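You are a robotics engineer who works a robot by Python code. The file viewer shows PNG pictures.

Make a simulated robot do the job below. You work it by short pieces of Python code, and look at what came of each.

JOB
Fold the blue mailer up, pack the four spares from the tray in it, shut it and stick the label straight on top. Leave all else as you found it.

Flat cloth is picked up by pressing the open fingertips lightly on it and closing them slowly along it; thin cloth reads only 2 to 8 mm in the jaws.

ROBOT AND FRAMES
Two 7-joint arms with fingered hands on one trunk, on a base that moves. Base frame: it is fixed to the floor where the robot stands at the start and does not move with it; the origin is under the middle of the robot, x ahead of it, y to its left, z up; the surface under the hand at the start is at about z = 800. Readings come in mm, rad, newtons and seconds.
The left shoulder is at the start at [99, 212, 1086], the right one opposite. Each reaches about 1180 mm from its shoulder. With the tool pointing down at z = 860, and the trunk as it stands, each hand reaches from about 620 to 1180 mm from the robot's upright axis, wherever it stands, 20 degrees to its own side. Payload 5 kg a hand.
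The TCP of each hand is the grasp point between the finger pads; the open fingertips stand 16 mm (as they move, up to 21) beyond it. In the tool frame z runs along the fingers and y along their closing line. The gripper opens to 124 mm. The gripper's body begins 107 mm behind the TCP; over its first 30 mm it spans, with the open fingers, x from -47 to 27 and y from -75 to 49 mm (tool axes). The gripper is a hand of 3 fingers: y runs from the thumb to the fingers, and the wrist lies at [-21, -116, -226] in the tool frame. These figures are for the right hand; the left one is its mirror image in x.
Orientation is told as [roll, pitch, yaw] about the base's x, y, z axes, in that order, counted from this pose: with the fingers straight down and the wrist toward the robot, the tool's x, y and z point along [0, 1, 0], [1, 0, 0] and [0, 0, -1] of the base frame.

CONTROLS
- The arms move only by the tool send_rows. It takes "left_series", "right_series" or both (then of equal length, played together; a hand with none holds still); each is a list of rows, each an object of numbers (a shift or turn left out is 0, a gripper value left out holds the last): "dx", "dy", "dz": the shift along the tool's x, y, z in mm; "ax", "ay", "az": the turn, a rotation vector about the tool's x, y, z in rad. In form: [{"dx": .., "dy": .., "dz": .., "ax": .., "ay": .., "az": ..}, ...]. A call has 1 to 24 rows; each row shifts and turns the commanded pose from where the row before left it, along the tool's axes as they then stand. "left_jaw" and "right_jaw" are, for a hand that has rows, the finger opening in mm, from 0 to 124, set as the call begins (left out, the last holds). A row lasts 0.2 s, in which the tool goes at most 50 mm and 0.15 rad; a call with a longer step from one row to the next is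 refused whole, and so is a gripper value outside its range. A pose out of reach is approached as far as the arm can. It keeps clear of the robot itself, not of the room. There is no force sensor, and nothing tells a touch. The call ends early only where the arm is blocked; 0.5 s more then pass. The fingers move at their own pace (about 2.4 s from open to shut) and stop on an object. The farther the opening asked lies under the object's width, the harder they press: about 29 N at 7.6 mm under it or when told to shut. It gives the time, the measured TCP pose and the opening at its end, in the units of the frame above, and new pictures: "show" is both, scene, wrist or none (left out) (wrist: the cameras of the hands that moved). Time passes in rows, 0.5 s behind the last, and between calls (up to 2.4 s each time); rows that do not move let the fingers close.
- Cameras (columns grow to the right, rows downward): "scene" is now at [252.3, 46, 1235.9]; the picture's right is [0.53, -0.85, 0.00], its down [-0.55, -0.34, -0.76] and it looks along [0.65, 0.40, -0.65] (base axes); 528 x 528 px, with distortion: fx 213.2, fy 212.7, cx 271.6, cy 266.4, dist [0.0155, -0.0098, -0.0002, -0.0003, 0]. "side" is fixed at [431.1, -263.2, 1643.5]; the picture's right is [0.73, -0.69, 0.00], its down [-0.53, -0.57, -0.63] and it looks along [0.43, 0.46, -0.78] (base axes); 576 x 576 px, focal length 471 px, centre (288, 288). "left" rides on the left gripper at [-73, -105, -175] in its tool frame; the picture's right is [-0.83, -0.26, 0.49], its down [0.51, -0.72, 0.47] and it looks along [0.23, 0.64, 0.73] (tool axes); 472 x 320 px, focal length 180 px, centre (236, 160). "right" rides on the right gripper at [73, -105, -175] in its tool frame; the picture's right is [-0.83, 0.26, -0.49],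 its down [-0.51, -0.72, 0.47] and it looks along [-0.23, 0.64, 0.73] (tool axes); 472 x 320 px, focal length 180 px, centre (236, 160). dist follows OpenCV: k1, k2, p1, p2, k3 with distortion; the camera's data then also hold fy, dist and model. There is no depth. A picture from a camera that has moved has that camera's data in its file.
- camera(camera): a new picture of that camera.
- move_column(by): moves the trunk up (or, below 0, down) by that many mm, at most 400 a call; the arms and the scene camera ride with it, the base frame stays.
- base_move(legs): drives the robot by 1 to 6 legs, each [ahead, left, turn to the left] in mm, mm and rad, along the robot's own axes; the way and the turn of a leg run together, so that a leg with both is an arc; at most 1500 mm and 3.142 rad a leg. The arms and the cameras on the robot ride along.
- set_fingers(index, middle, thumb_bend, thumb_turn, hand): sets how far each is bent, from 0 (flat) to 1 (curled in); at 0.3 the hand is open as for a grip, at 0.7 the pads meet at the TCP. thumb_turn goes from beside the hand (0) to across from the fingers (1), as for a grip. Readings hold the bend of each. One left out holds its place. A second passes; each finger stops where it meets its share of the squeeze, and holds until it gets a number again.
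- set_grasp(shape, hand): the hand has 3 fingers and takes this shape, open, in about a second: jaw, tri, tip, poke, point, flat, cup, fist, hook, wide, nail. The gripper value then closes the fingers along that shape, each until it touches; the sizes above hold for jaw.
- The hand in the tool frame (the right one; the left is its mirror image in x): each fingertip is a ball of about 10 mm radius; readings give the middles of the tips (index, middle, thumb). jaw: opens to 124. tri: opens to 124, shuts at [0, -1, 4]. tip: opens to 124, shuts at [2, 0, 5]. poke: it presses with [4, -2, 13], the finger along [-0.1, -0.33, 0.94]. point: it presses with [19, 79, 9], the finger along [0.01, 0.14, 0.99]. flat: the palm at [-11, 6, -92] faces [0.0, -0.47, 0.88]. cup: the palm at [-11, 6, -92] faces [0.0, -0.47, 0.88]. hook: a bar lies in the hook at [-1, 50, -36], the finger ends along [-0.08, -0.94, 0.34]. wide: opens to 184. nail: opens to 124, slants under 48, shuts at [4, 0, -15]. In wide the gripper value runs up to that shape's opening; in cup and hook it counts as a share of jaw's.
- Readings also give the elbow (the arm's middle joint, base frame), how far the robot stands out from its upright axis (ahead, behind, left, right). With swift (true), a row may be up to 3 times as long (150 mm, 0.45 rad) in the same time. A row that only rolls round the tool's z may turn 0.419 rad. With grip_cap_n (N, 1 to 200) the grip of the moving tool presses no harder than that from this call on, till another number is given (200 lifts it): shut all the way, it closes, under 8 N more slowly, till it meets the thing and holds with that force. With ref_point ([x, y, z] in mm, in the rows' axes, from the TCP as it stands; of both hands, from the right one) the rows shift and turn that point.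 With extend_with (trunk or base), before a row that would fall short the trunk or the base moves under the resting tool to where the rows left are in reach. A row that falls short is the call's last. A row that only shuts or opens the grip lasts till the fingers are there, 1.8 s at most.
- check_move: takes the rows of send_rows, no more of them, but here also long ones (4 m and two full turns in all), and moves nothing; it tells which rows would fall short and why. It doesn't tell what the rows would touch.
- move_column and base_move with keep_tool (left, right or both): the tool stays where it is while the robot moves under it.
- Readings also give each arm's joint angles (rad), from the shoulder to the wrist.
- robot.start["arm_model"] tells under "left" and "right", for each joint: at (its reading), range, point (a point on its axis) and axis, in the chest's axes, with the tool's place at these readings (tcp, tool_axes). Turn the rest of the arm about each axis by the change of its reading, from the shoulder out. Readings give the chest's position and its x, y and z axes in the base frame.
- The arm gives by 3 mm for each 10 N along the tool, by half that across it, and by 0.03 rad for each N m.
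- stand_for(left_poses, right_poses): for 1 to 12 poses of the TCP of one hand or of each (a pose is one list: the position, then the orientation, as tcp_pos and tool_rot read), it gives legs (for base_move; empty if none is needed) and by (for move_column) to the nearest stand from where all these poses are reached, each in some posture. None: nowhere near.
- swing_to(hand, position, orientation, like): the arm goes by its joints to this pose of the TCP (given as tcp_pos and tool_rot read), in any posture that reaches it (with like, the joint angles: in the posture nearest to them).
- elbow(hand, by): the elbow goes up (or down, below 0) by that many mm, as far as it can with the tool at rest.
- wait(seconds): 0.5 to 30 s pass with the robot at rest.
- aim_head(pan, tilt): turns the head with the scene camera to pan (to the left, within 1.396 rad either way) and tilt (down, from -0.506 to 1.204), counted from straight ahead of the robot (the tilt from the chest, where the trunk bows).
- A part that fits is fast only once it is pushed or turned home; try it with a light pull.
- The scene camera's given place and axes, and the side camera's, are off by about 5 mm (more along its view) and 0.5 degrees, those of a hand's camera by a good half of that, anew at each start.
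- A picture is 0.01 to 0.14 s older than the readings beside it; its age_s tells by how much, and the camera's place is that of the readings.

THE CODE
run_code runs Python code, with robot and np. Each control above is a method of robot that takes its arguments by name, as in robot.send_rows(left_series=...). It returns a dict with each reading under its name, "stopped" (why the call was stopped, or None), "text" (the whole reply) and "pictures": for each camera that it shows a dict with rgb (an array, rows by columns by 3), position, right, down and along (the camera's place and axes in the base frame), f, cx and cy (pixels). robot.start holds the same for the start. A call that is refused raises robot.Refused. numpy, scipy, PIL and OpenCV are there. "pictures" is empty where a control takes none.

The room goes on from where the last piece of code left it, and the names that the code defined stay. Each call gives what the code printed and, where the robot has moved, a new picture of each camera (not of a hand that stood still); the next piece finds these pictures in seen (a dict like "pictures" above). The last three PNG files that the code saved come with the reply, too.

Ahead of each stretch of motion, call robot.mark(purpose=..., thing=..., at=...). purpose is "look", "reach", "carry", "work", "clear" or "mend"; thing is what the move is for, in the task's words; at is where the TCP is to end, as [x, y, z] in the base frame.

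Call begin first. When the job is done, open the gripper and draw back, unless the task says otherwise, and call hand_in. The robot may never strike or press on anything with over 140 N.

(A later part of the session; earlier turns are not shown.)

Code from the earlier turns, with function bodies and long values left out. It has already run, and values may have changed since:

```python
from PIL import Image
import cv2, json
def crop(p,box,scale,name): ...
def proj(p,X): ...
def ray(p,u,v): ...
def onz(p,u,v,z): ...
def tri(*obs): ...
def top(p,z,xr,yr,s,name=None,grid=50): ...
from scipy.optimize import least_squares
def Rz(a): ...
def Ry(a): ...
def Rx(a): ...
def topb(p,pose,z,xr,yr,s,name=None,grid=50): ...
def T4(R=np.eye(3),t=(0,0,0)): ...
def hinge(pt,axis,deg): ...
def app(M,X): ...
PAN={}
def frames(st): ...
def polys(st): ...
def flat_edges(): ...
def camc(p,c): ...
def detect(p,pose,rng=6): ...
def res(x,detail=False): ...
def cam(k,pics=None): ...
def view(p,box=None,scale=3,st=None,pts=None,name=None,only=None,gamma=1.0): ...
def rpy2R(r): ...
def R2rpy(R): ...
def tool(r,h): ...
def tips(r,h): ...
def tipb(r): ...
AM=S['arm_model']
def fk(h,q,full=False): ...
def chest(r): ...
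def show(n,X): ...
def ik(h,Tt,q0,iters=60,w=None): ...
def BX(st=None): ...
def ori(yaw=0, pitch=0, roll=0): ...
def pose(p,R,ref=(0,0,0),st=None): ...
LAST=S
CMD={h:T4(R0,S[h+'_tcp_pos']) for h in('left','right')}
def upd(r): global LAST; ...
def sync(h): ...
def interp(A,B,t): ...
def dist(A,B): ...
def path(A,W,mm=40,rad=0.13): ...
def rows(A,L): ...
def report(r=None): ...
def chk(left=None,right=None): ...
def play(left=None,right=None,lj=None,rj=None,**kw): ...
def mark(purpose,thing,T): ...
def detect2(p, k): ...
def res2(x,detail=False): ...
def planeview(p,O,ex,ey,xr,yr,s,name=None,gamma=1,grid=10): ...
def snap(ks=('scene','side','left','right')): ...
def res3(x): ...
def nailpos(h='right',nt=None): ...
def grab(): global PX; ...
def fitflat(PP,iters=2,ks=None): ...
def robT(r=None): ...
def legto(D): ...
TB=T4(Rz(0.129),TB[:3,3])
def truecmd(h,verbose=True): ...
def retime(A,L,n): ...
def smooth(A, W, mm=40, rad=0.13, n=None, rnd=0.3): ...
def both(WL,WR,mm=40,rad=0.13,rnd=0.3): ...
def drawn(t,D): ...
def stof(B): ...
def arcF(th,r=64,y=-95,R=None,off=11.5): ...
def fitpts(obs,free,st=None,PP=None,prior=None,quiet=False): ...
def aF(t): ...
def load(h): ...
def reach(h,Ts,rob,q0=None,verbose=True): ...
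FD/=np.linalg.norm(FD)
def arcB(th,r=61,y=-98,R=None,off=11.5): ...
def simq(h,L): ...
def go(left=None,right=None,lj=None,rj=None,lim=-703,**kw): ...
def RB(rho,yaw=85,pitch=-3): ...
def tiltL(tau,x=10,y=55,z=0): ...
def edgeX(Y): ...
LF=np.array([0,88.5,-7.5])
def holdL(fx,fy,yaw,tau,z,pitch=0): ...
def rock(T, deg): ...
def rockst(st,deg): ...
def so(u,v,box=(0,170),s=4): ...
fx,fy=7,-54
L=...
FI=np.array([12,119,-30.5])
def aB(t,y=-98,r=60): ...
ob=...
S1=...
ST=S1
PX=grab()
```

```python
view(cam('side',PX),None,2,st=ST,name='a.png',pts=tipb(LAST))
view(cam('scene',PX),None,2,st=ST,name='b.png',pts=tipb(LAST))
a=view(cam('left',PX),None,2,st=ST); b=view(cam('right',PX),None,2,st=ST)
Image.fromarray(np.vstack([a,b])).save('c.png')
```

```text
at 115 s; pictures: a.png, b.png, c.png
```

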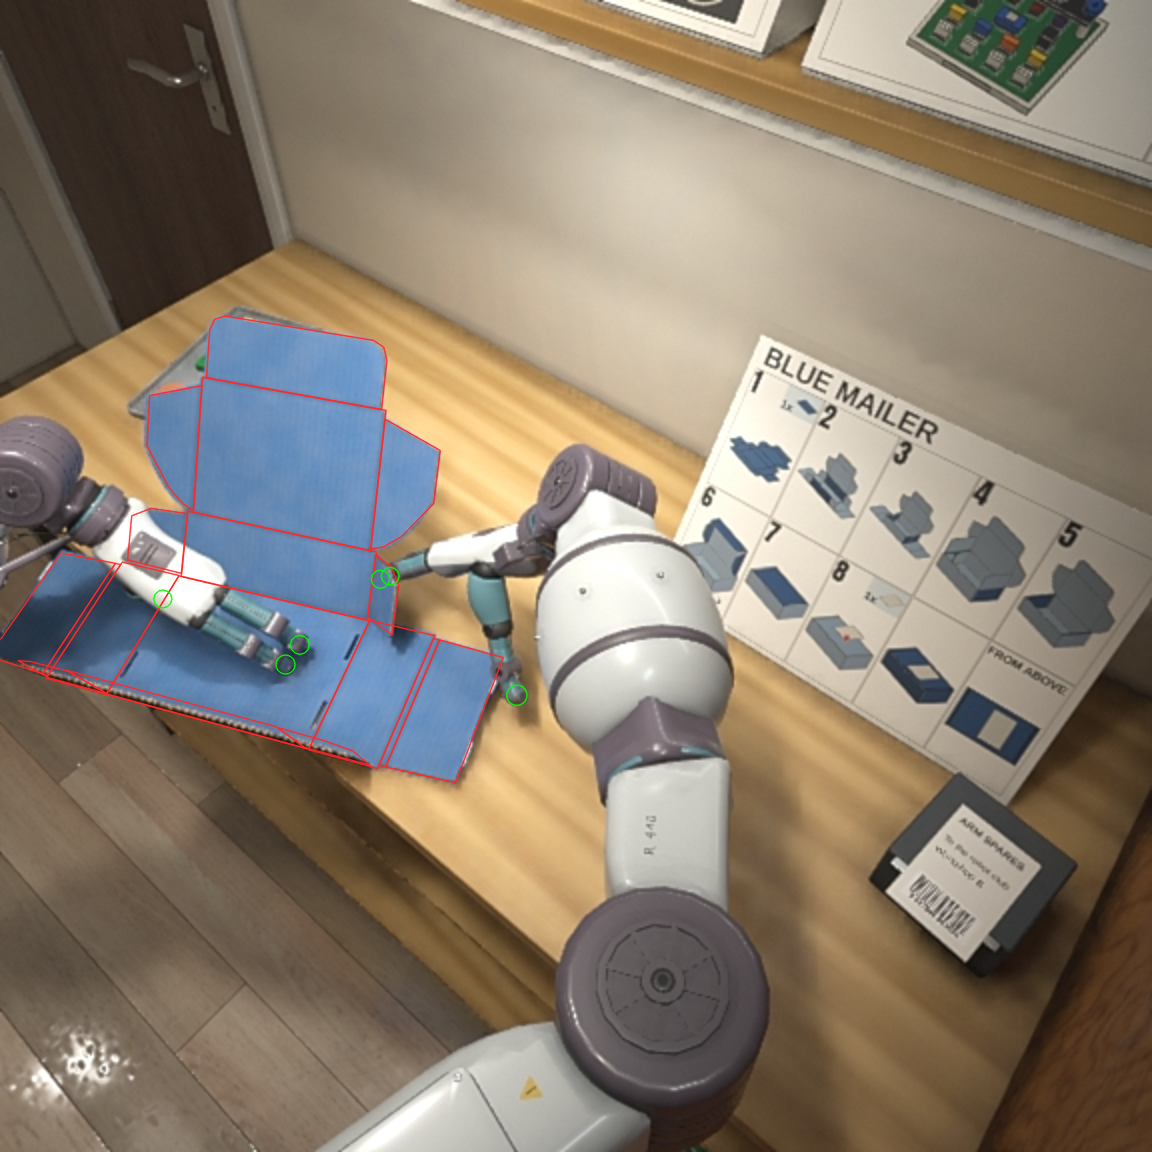

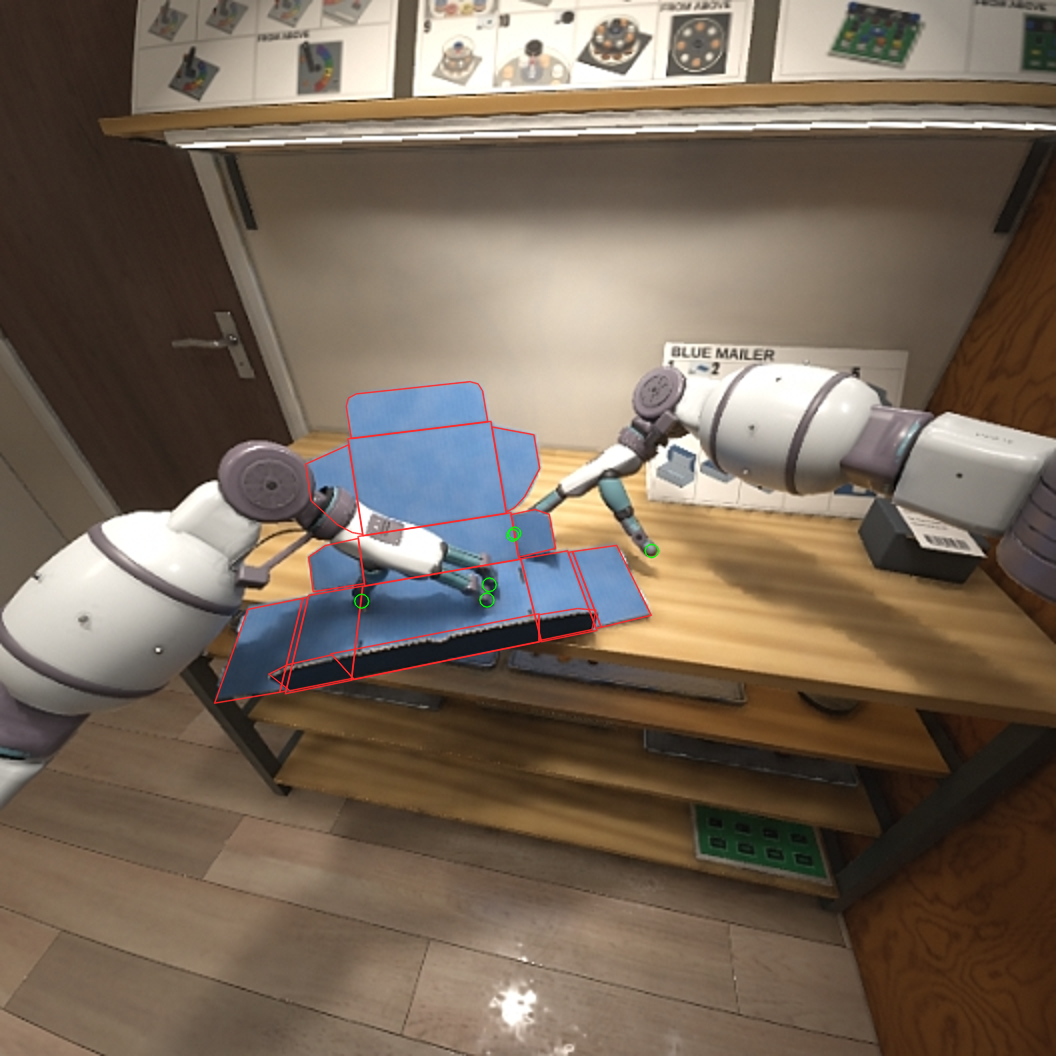

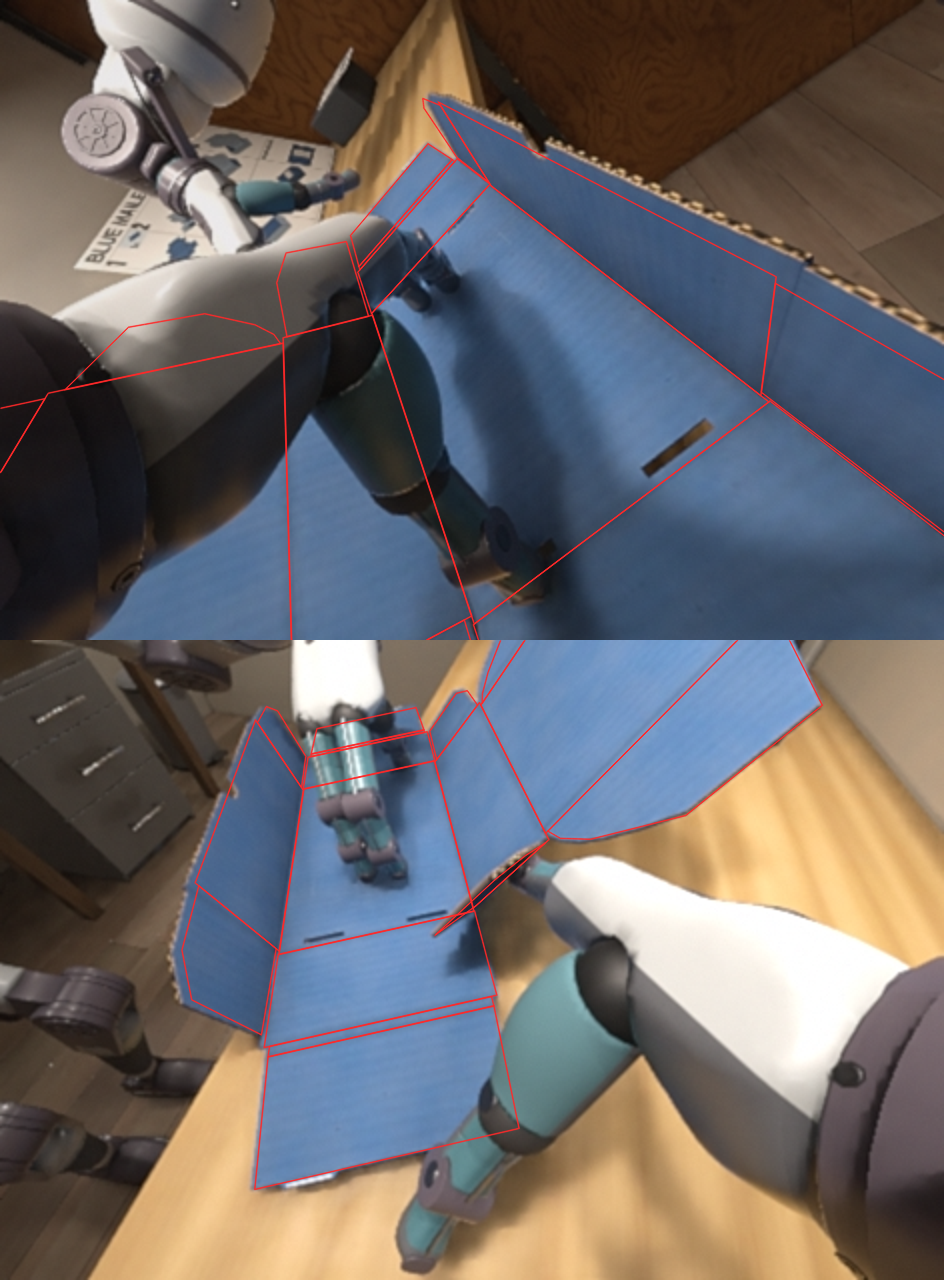

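```python
print({h:np.round(AM[h]['range'],2).tolist() for h in AM})
Bi=np.linalg.inv(BX())
print('cmd index',app(Bi@CMD['right'],FI),'elbow',app(np.linalg.inv(TB),LAST['right_elbow']), app(np.linalg.inv(TB),LAST['left_elbow']))
print('box in bench',app(np.linalg.inv(TB),BX()[:3,3]),np.degrees(ST['yaw']-0.129),'robot',app(np.linalg.inv(TB),robT()[:3,3]))
print(np.round((Bi@CMD['right'])[:3,:3]@FD,2), np.round(Bi@CMD['left'],2))
for yaw in (80,85,90):
    W=[arcB(t,60,-100,RB(r,yaw,-3)) for t,r in((66,42),(80,55),(92,62))]
    L=smooth(CMD['right'],W,6,0.05)
    o=simq('right',L); print(yaw,len(L),np.round(o[-1][0],2),o[-1][1],o[-1][2],np.round(o[-1][3]),min(x[3][1] for x in o))
```

```text
{'left': [[-1.15, 2.97], [-0.4, 2.57], [-2.57, 2.57], [0.03, 2.51], [-2.86, 2.86], [-2.01, 2.01], [-3.0, 3.0]], 'right': [[-1.15, 2.97], [-0.4, 2.57], [-2.57, 2.57], [0.03, 2.51], [-2.86, 2.86], [-2.01, 2.01], [-3.0, 3.0]]}
cmd index [ 112.67221618 -111.33121968   47.00710018] elbow [ -47.91351301 -552.82972964  271.        ] [-379.17049739  364.40527858   34.9       ]
box in bench [22.77147327 29.66711669  0.        ] 22.23462351193542 robot [-636.54723928 -218.12535815 -800.        ]
[ 0.17  0.83 -0.53] [[ 9.400e-01 -2.100e-01  2.600e-01  2.652e+01]
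 [-2.100e-01 -9.800e-01 -4.000e-02  2.714e+01]
 [ 2.600e-01 -2.000e-02 -9.700e-01 -5.750e+00]
 [ 0.000e+00  0.000e+00  0.000e+00  1.000e+00]]
80 13 [ 2.14  0.58 -1.62  1.25  2.43 -1.42 -0.19] 6.855628422380045e-16 0.4319412802270368 [ -58. -569.  258.] -569.030598986827
85 13 [ 2.14  0.53 -1.61  1.15  2.43 -1.52 -0.27] 9.78228849874354e-16 0.431782150186514 [ -50. -544.  257.] -544.1748267910406
90 13 [ 2.15  0.47 -1.65  1.05  2.45 -1.61 -0.36] 3.042372477947337e-15 0.40026350223484464 [ -42. -516.  262.] -534.9680174477747
at 115 s; pictures: none, as the robot has not moved
```

```python
W=[arcB(t,61,y,RB(r,yaw,-3)) for t,r,yaw,y in((71,42,86,-106),(82,55,93,-101),(92,62,98,-98))]
L=smooth(CMD['right'],W,5,0.05)
o=simq('right',L); print(len(L),np.round(o[-1][0],2),o[-1][1],o[-1][2],np.round(o[-1][3]))
for T in [CMD['right']]+W:
    print(np.round(app(Bi@T,[FI,(-15,131,-24),(2,-96.7,-9.5),(73,-105,-175),(-21,-116,-226),(19,40,-75)])).tolist(), np.round((Bi@T)[:3,:3]@FD,2))
chk(right=L)
```

```text
10 [ 2.16  0.36 -1.67  0.88  2.45 -1.76 -0.5 ] 1.7029806039889915e-15 0.24726839974824522 [ -34. -465.  264.]
[[113.0, -111.0, 47.0], [136.0, -112.0, 28.0], [19.0, -307.0, 51.0], [34.0, -298.0, 231.0], [126.0, -353.0, 236.0], [93.0, -183.0, 100.0]] [ 0.17  0.83 -0.53]
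[[107.0, -106.0, 55.0], [127.0, -105.0, 33.0], [20.0, -304.0, 66.0], [63.0, -301.0, 242.0], [156.0, -354.0, 230.0], [98.0, -180.0, 108.0]] [ 0.06  0.85 -0.52]
[[96.0, -101.0, 60.0], [112.0, -100.0, 34.0], [14.0, -300.0, 87.0], [90.0, -297.0, 251.0], [179.0, -349.0, 222.0], [98.0, -175.0, 113.0]] [-0.04  0.86 -0.52]
[[86.0, -98.0, 63.0], [98.0, -97.0, 35.0], [12.0, -298.0, 100.0], [104.0, -292.0, 255.0], [191.0, -342.0, 217.0], [95.0, -171.0, 116.0]] [-0.12  0.85 -0.52]
every row is in reach
right fingertips at the last pose, as now bent (base frame): [[683.0, 351.0, 866.0], [695.0, 357.0, 836.0], [720.0, 139.0, 900.0]]
at 115 s; pictures: scene, side
```

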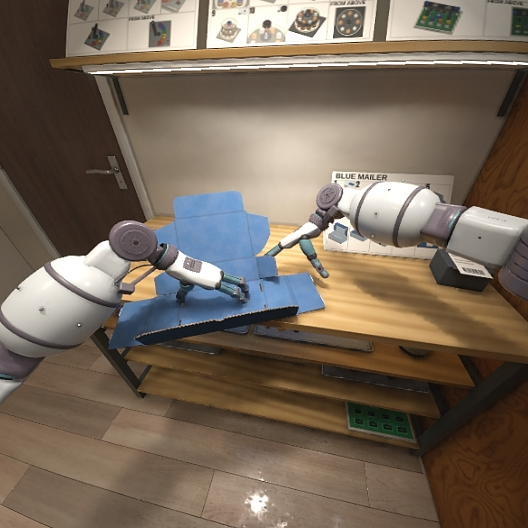

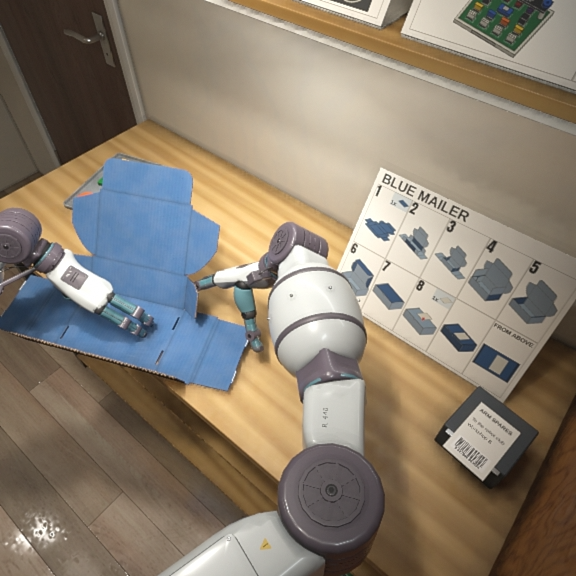

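```python
mark('work','back wall of the blue mailer',L[-1])
r=go(right=L)
report(); PX=grab()
def show(st=None,box1=(0,130,330,430),box2=(60,130,400,400),n=('a.png','b.png','c.png')):
    st=st or ST
    view(cam('side',PX),box1,3.4,st=st,name=n[0],pts=tipb(LAST))
    view(cam('scene',PX),box2,3.4,st=st,name=n[1],pts=tipb(LAST))
    a=view(cam('left',PX),None,2,st=st); b=view(cam('right',PX),None,2,st=st)
    Image.fromarray(np.vstack([a,b])).save(n[2])
show(dict(ST,B=80,z=802,pitch=0,roll=0))
```

```text
right elbow y min/end -540 -465
right elbow now [ -33. -474.  259.]
left tcp [26.  25.6  4.8] err [-0.6 -1.6 10.6] [-0.034  0.003 -0.004] gap 158.0 q [1.36, 0.76, -0.56, 1.92, 1.41, -1.42, -0.86]
    tips(box) [[-2.6, -59.6, 11.0], [19.1, -63.7, 16.7], [43.1, 114.8, 11.4]] tool [[-8.1, 89.4, -7.1], [14.7, 88.8, -6.8], [-0.1, -90.7, -8.5]] [0.22, 0.23, 0.0, 1.0]
right tcp [  32.4 -210.8   68.2] err [-0.9 -1.2  1. ] [ 0.001 -0.003 -0.008] gap 214.0 q [2.15, 0.38, -1.65, 0.9, 2.43, -1.75, -0.48]
    tips(box) [[96.0, -87.8, 76.6], [98.5, -98.7, 36.5], [10.0, -299.5, 101.0]] tool [[20.7, 129.6, -45.1], [-15.1, 130.9, -24.0], [2.0, -96.7, -9.5]] [0.0, 0.0, 0.08, 0.99]
at 118 s; pictures: scene, right, left, side, a.png, b.png, c.png
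```

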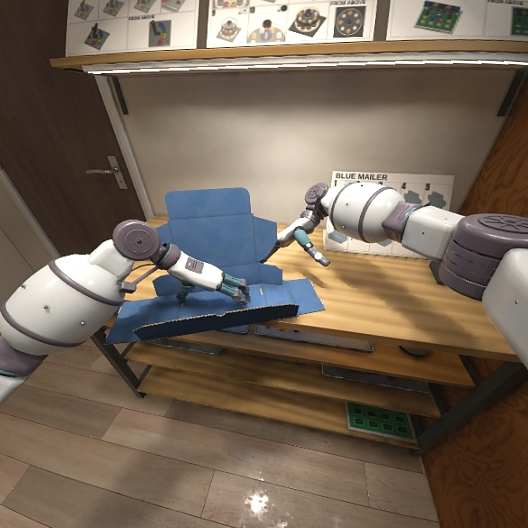

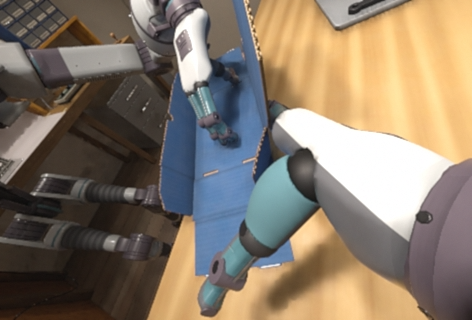

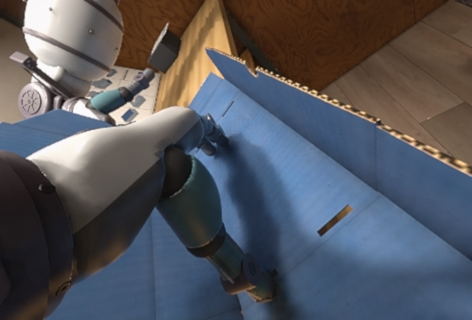

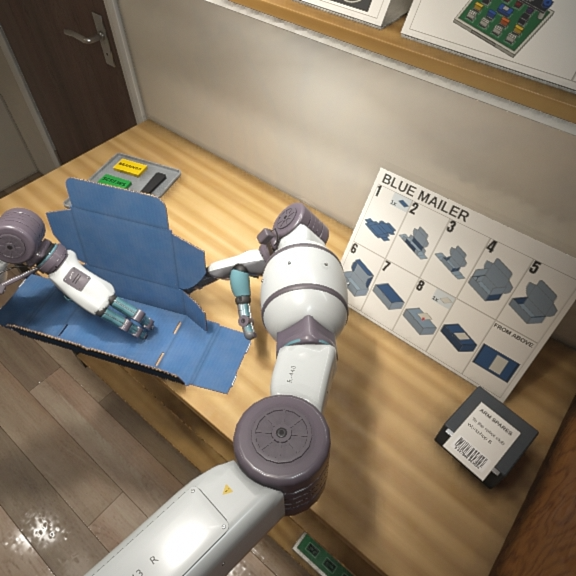

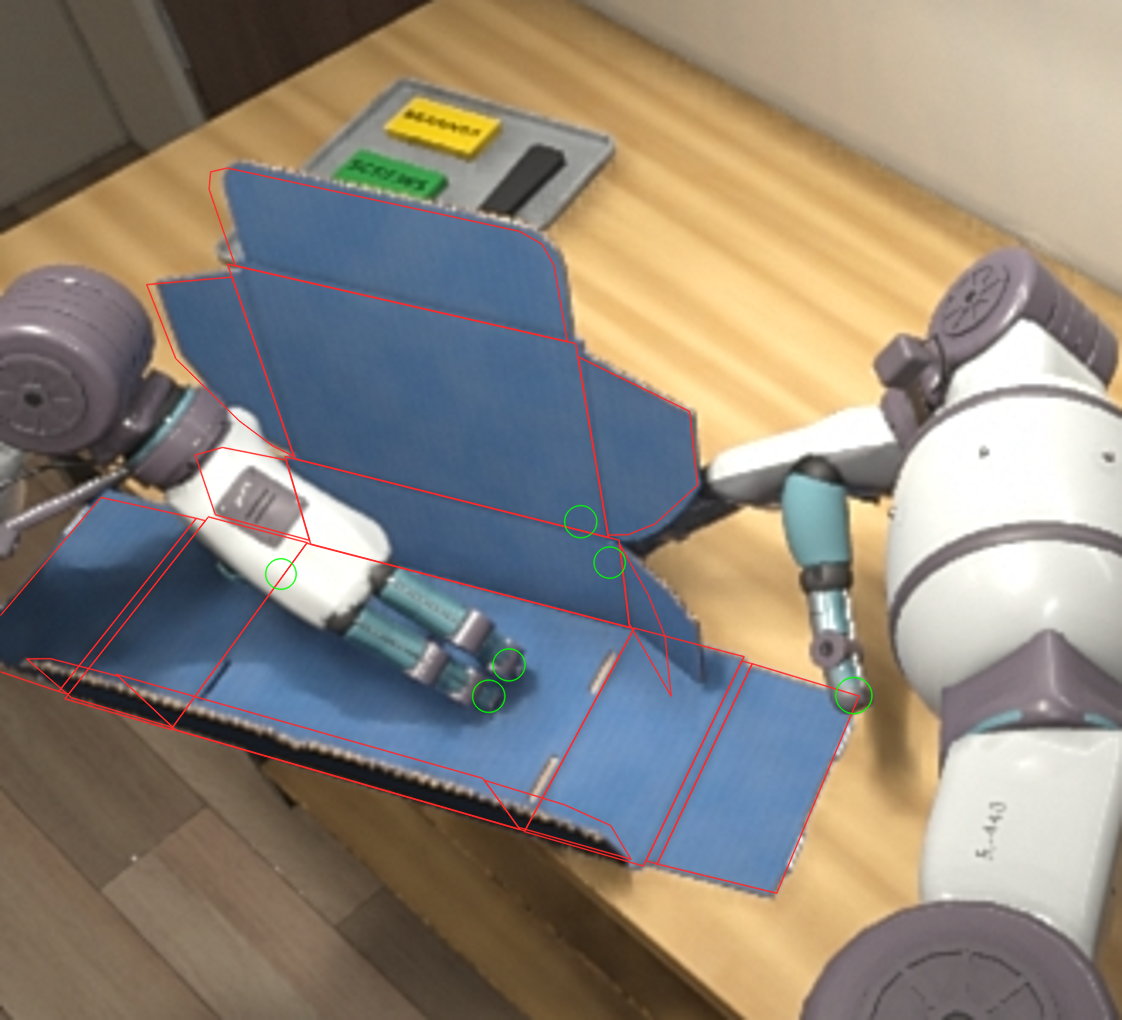

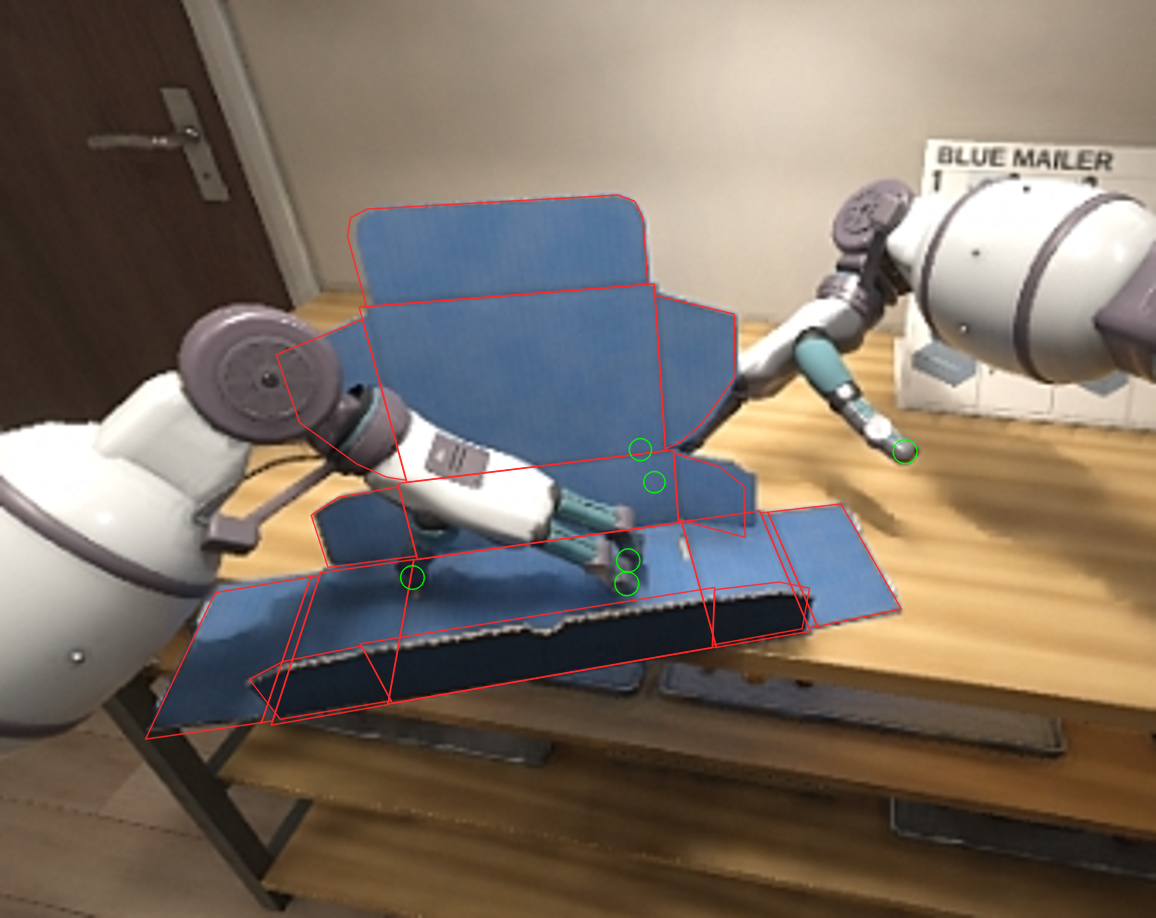

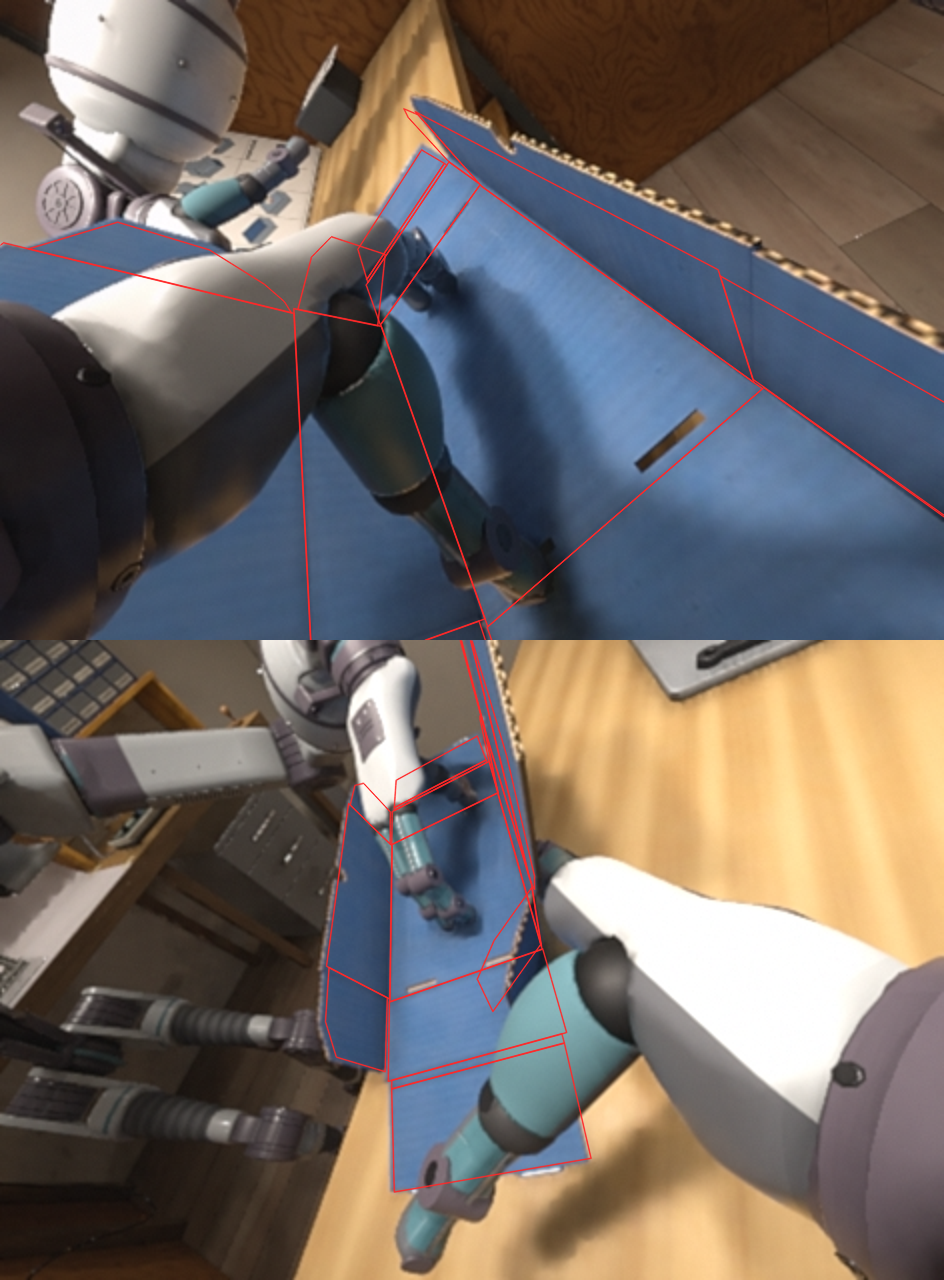

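```python
from scipy.ndimage import map_coordinates, gaussian_filter
def blueness(p):
    a=p['rgb'].astype(float)+6; return gaussian_filter((a[...,2]-a[...,0])/(a[...,2]+a[...,0]),0.5), gaussian_filter((a[...,2]-a[...,1])/(a[...,2]+a[...,1]),0.5)
def silsamples(st,q,step=9):
    Fm=frames(st); H,W=q['rgb'].shape[:2]; S=3; m=np.zeros((H*S,W*S),np.uint8); out=[]
    for k,Q in polys(st).items():
        D=np.concatenate([np.linspace(Q[i],Q[(i+1)%len(Q)],8) for i in range(len(Q))]); z=(D-q['position'])@q['along']
        D=D[z>25]
        if len(D)>2: cv2.fillPoly(m,[np.clip(proj(q,D)*S,-1e4,1e4).astype(np.int32)],1)
    for k in PAN:
        P=np.array(PAN[k][3],float)
        for a,b in zip(P,np.roll(P,-1,0)):
            n=int(np.linalg.norm(b-a)/step)
            for t in (np.arange(n)+.5)/max(n,1):
                pt=a+(b-a)*t; X=app(Fm[k],[(*pt,0),(*(pt+(b-a)*0.01),0)]); v=X[0]-q['position']
                if v@q['along']<0.45*np.linalg.norm(v): continue
                u,u2=proj(q,X); d=u2-u; d/=np.linalg.norm(d)+1e-9; nn=np.array([-d[1],d[0]])
                if not(8<u[0]<W-8 and 8<u[1]<H-8): continue
                g=lambda s:m[int((u[1]+nn[1]*s)*S),int((u[0]+nn[0]*s)*S)]
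                if g(1.2)==0 and g(4)==0 and g(-1.2) and g(-3): out.append((k,pt,u,nn))
                elif g(-1.2)==0 and g(-4)==0 and g(1.2) and g(3): out.append((k,pt,u,-nn))
    return out
def fitsil(free,st=None,PP=None,ks=('scene','side','left','right'),rng=(10,6,4),prior=None,extra=[]):
    st=dict(st or ST); PP=PP or PX; cams={k:cam(k,PP) for k in PP}; BL={k:blueness(cams[k]) for k in ks}
    sc_={'x':5,'y':5,'z':1.5,'yaw':.03,'pitch':.05,'roll':.05}; x0=np.array([st.get(f,0) for f in free],float); sg=np.array([(prior or {}).get(f,sc_.get(f,25)) for f in free],float)
    for R_ in rng:
        ob=[]
        for k in ks:
            q=cams[k]
            for pan,pt,u,nn in silsamples(st,q):
                s=np.arange(-R_-2,R_+2.01,0.25); P=u+s[:,None]*nn-0.5
                b=map_coordinates(BL[k][0],[P[:,1],P[:,0]],order=1,mode='nearest'); b2=map_coordinates(BL[k][1],[P[:,1],P[:,0]],order=1,mode='nearest')
                c=[i for i in range(8,len(s)-8) if b[i]>0.07>=b[i+1] and b[i-8]>0.17 and b2[i-8]>0.07 and b[i+8]<0.03]
                if not c: continue
                i=min(c,key=lambda i:abs(s[i])); ob.append((k,pan,pt,u+nn*s[i],nn))
        grp={}
        for o in ob: grp.setdefault((o[0],o[1]),[]).append(o)
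        G=[(k,pan,np.array([(*o[2],0) for o in v]),np.array([o[3] for o in v]),np.array([o[4] for o in v])) for (k,pan),v in grp.items()]
        def rs(x,pri=True):
            s=dict(st,**dict(zip(free,x))); Fm=frames(s)
            r=np.concatenate([((proj(cams[k],app(Fm[pan],P))-U)*N).sum(1)*(0.6 if k in('left','right') else 1) for k,pan,P,U,N in G]+[np.array([f(s) for f in extra])])
            return np.r_[r,(x-x0)/sg] if pri else r
        s=least_squares(rs,[st.get(f,0) for f in free],x_scale=sg,loss='cauchy',f_scale=1.0); st.update({f:float(v) for f,v in zip(free,s.x)})
    sd=np.sqrt(np.diag(np.linalg.inv(s.jac.T@s.jac)))
    print(' '.join('%s=%.*f(%.*f)'%(f,3 if f in('yaw','pitch','roll') else 1,st[f],3 if f in('yaw','pitch','roll') else 0,e) for f,e in zip(free,sd)),'| n',len(ob),'med',np.round(np.median(np.abs(rs(s.x,False))),2))
    return st
st0=dict(ST,B=82,z=802,pitch=0,roll=0,eBR=24,F=78,lid=0)
ST.update(fitsil(['x','y','yaw','F','B','lid','tuck','eBR','eBL','eFR','eFL','dR','dL'],st0))
show()
```

```text
x=565.3(0) y=393.2(0) yaw=0.501(0.002) F=74.3(0) B=82.7(1) lid=-1.3(1) tuck=2.0(1) eBR=27.6(1) eBL=-3.2(2) eFR=-0.6(1) eFL=-2.8(1) dR=-1.3(1) dL=-0.9(1) | n 532 med 0.5
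at 118 s; pictures: a.png, b.png, c.png
```

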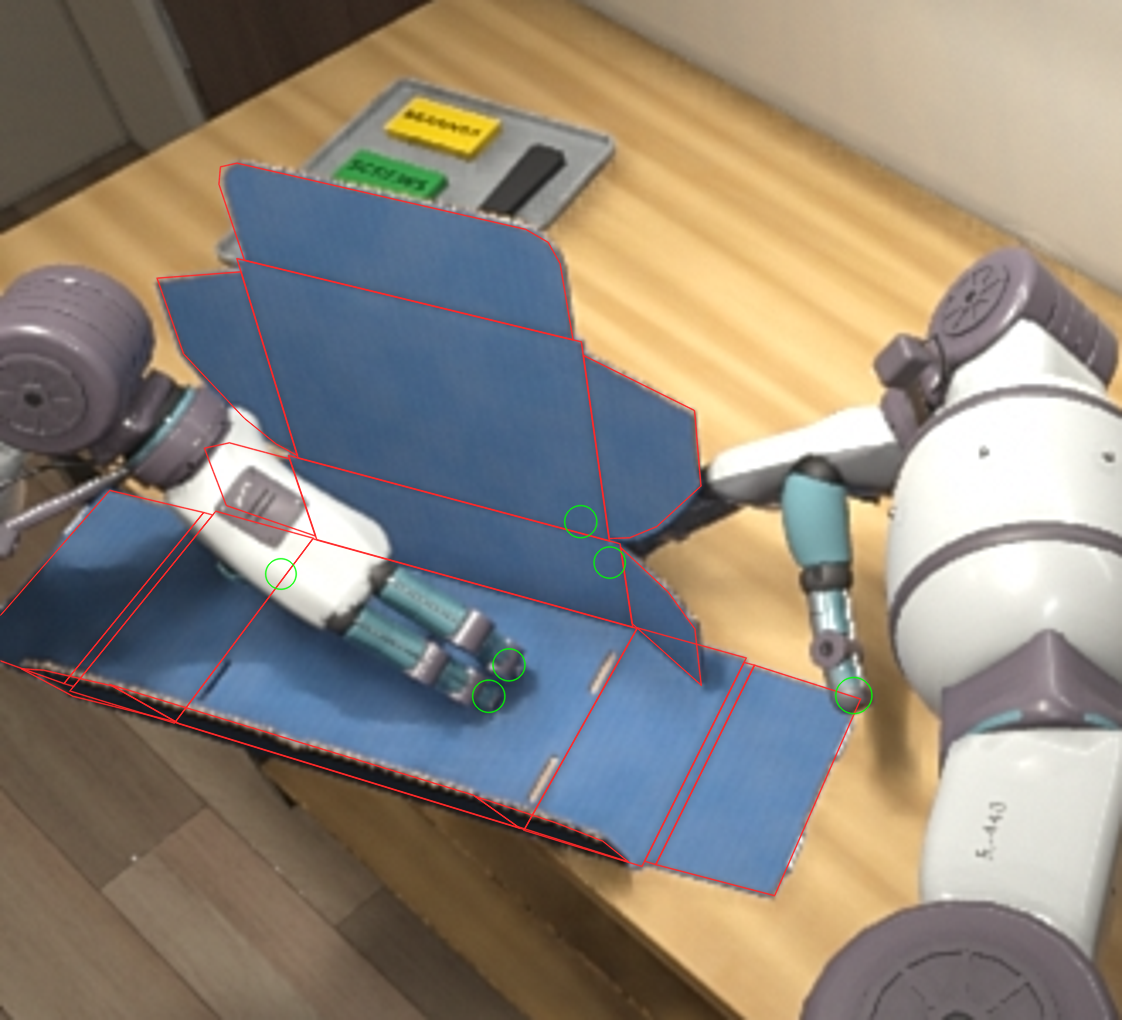

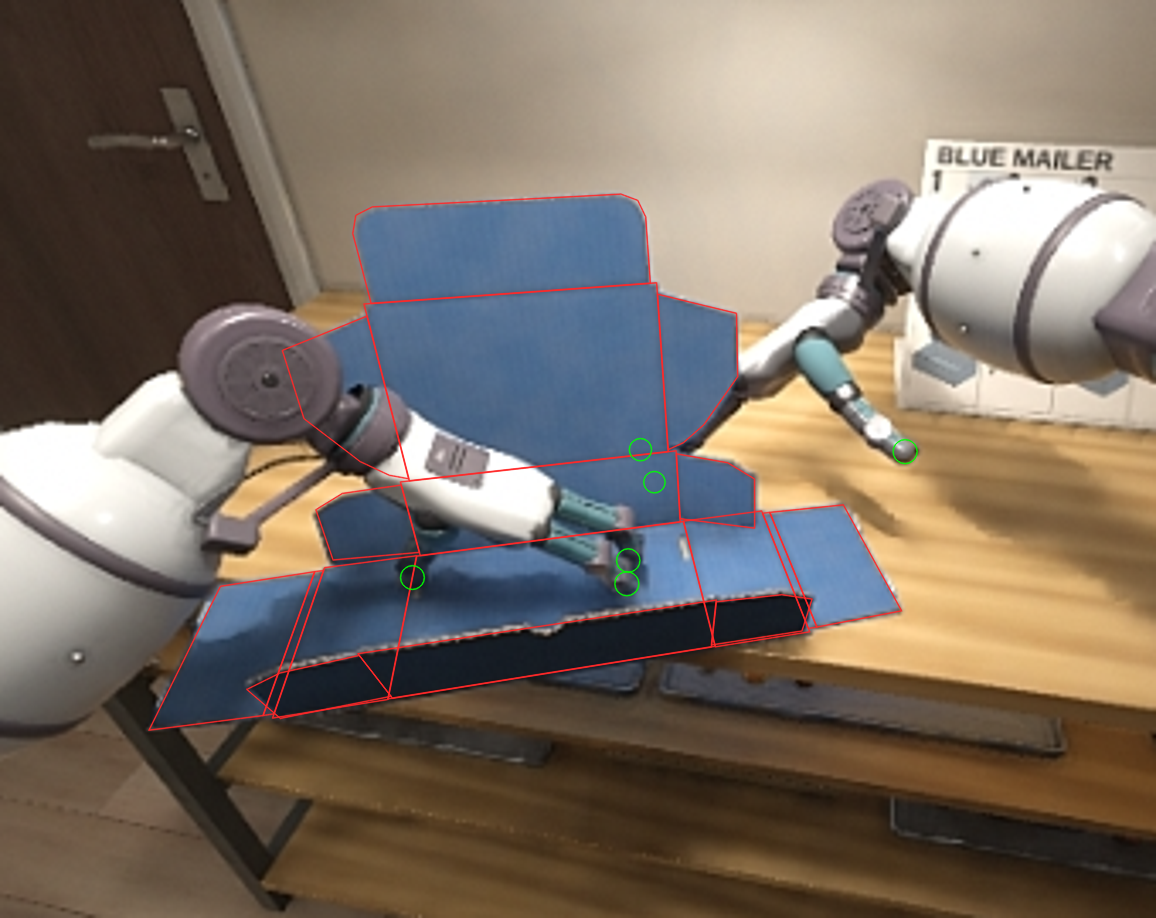

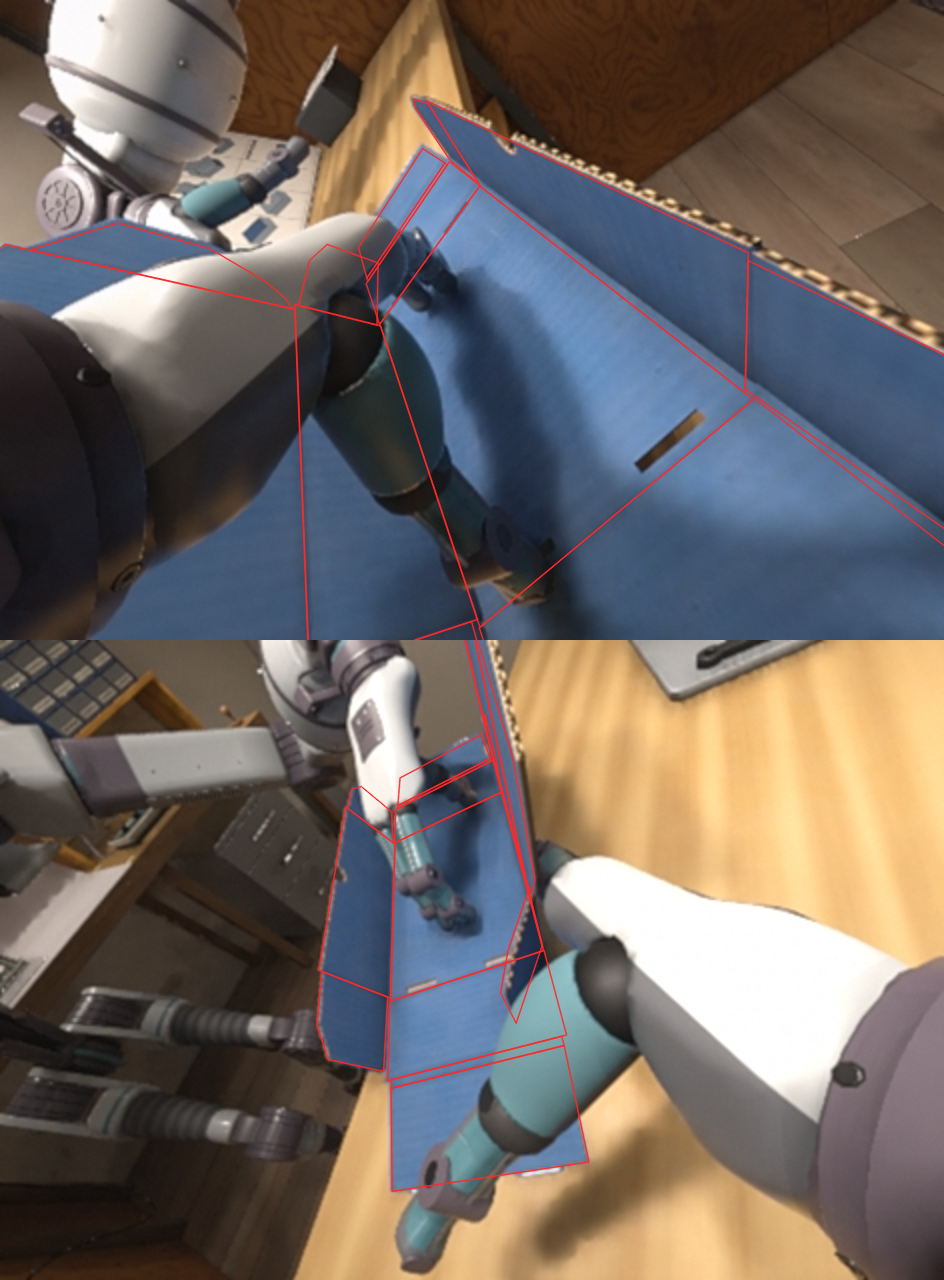

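```python
ST.update(eBL=0,eFR=0,eFL=0,dR=0,dL=0,tuck=0,lid=0)
B0=BX(); ang=0.129-ST['yaw']
def turnT(f,c=(66,-74,0)):
    cw=app(B0,c); return T4(np.eye(3),cw)@T4(Rz(ang*f),(0,0,0))@T4(np.eye(3),-cw)
B1=turnT(1)@B0; print('target in bench',app(np.linalg.inv(TB),B1[:3,3]))
La=smooth(CMD['left'],[holdL(36,-148,-93.5,15,-9,-1),holdL(64,-157,-90.8,15,-8,-1)],14,0.05)
Lend=holdL(66,-157,-90.8,15,-6.5,-1)
fs=np.linspace(0,1,11)[1:]; fs=fs*fs*(3-2*fs)
Lb=[turnT(f)@Lend for f in fs]
R_=CMD['right']; tipw=app(R_,FI)
Rb=[T4(R_[:3,:3],R_[:3,3]+app(turnT(f),tipw)-tipw) for f in fs]
LL=La+Lb; RR=[R_]*len(La)+Rb
for h,L in(('left',LL),('right',RR)):
    o=simq(h,L); print(h,len(L),np.round(o[-1][0],2),max(x[1] for x in o),min(x[2] for x in o),np.round(o[-1][3]))
mark('carry','blue mailer',LL[-1])
r=go(left=LL,right=RR)
ST.update(stof(B1)); ST['eBR']=-15; PX=grab()
ST.update(fitsil(['x','y','yaw','F','B','lid','eBR'],rng=(16,10,6,4)))
report(); print('box in bench',app(np.linalg.inv(TB),BX()[:3,3]),np.degrees(ST['yaw']-0.129)); show()
```

```text
target in bench [47.85131994 59.17152977  0.        ]
left 19 [ 1.53  0.54 -0.69  1.67  1.39 -1.49 -1.03] 2.2692950761325322e-15 0.5164925330067849 [-278.  291.   44.]
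right 19 [ 2.16  0.4  -1.67  0.93  2.45 -1.74 -0.49] 3.1842640793879692e-15 0.2456029918510565 [ -35. -481.  265.]
right elbow y min/end -481 -481
right elbow now [ -36. -491.  257.]
x=598.5(0) y=371.6(0) yaw=0.195(0.001) F=76.1(0) B=98.1(1) lid=-14.3(1) eBR=25.9(2) | n 594 med 0.55
left tcp [ 57.3 -19.2   4.9] err [-2.7 -1.5  5.2] [-0.018 -0.013  0.005] gap 159.1 q [1.52, 0.55, -0.67, 1.69, 1.4, -1.48, -1.03]
    tips(box) [[39.8, -108.4, 10.5], [63.8, -108.7, 15.2], [61.2, 71.4, 13.1]] tool [[-9.2, 90.2, -8.4], [15.2, 88.8, -6.4], [-0.1, -90.7, -8.5]] [0.22, 0.23, 0.0, 1.0]
right tcp [  62.1 -169.2   69. ] err [ 2.7 -0.4  1.8] [ 0.014 -0.003 -0.037] gap 202.5 q [2.15, 0.41, -1.64, 0.95, 2.44, -1.72, -0.46]
    tips(box) [[79.4, -47.1, 67.9], [93.1, -42.5, 38.9], [66.3, -261.0, 100.7]] tool [[14.4, 118.8, -30.0], [-15.1, 130.9, -24.0], [2.0, -96.7, -9.5]] [0.0, 0.0, 0.08, 0.99]
box in bench [55.63397514  4.44105811  0.        ] 3.8063697646657157
at 123 s; pictures: scene, right, left, side, a.png, b.png, c.png
```

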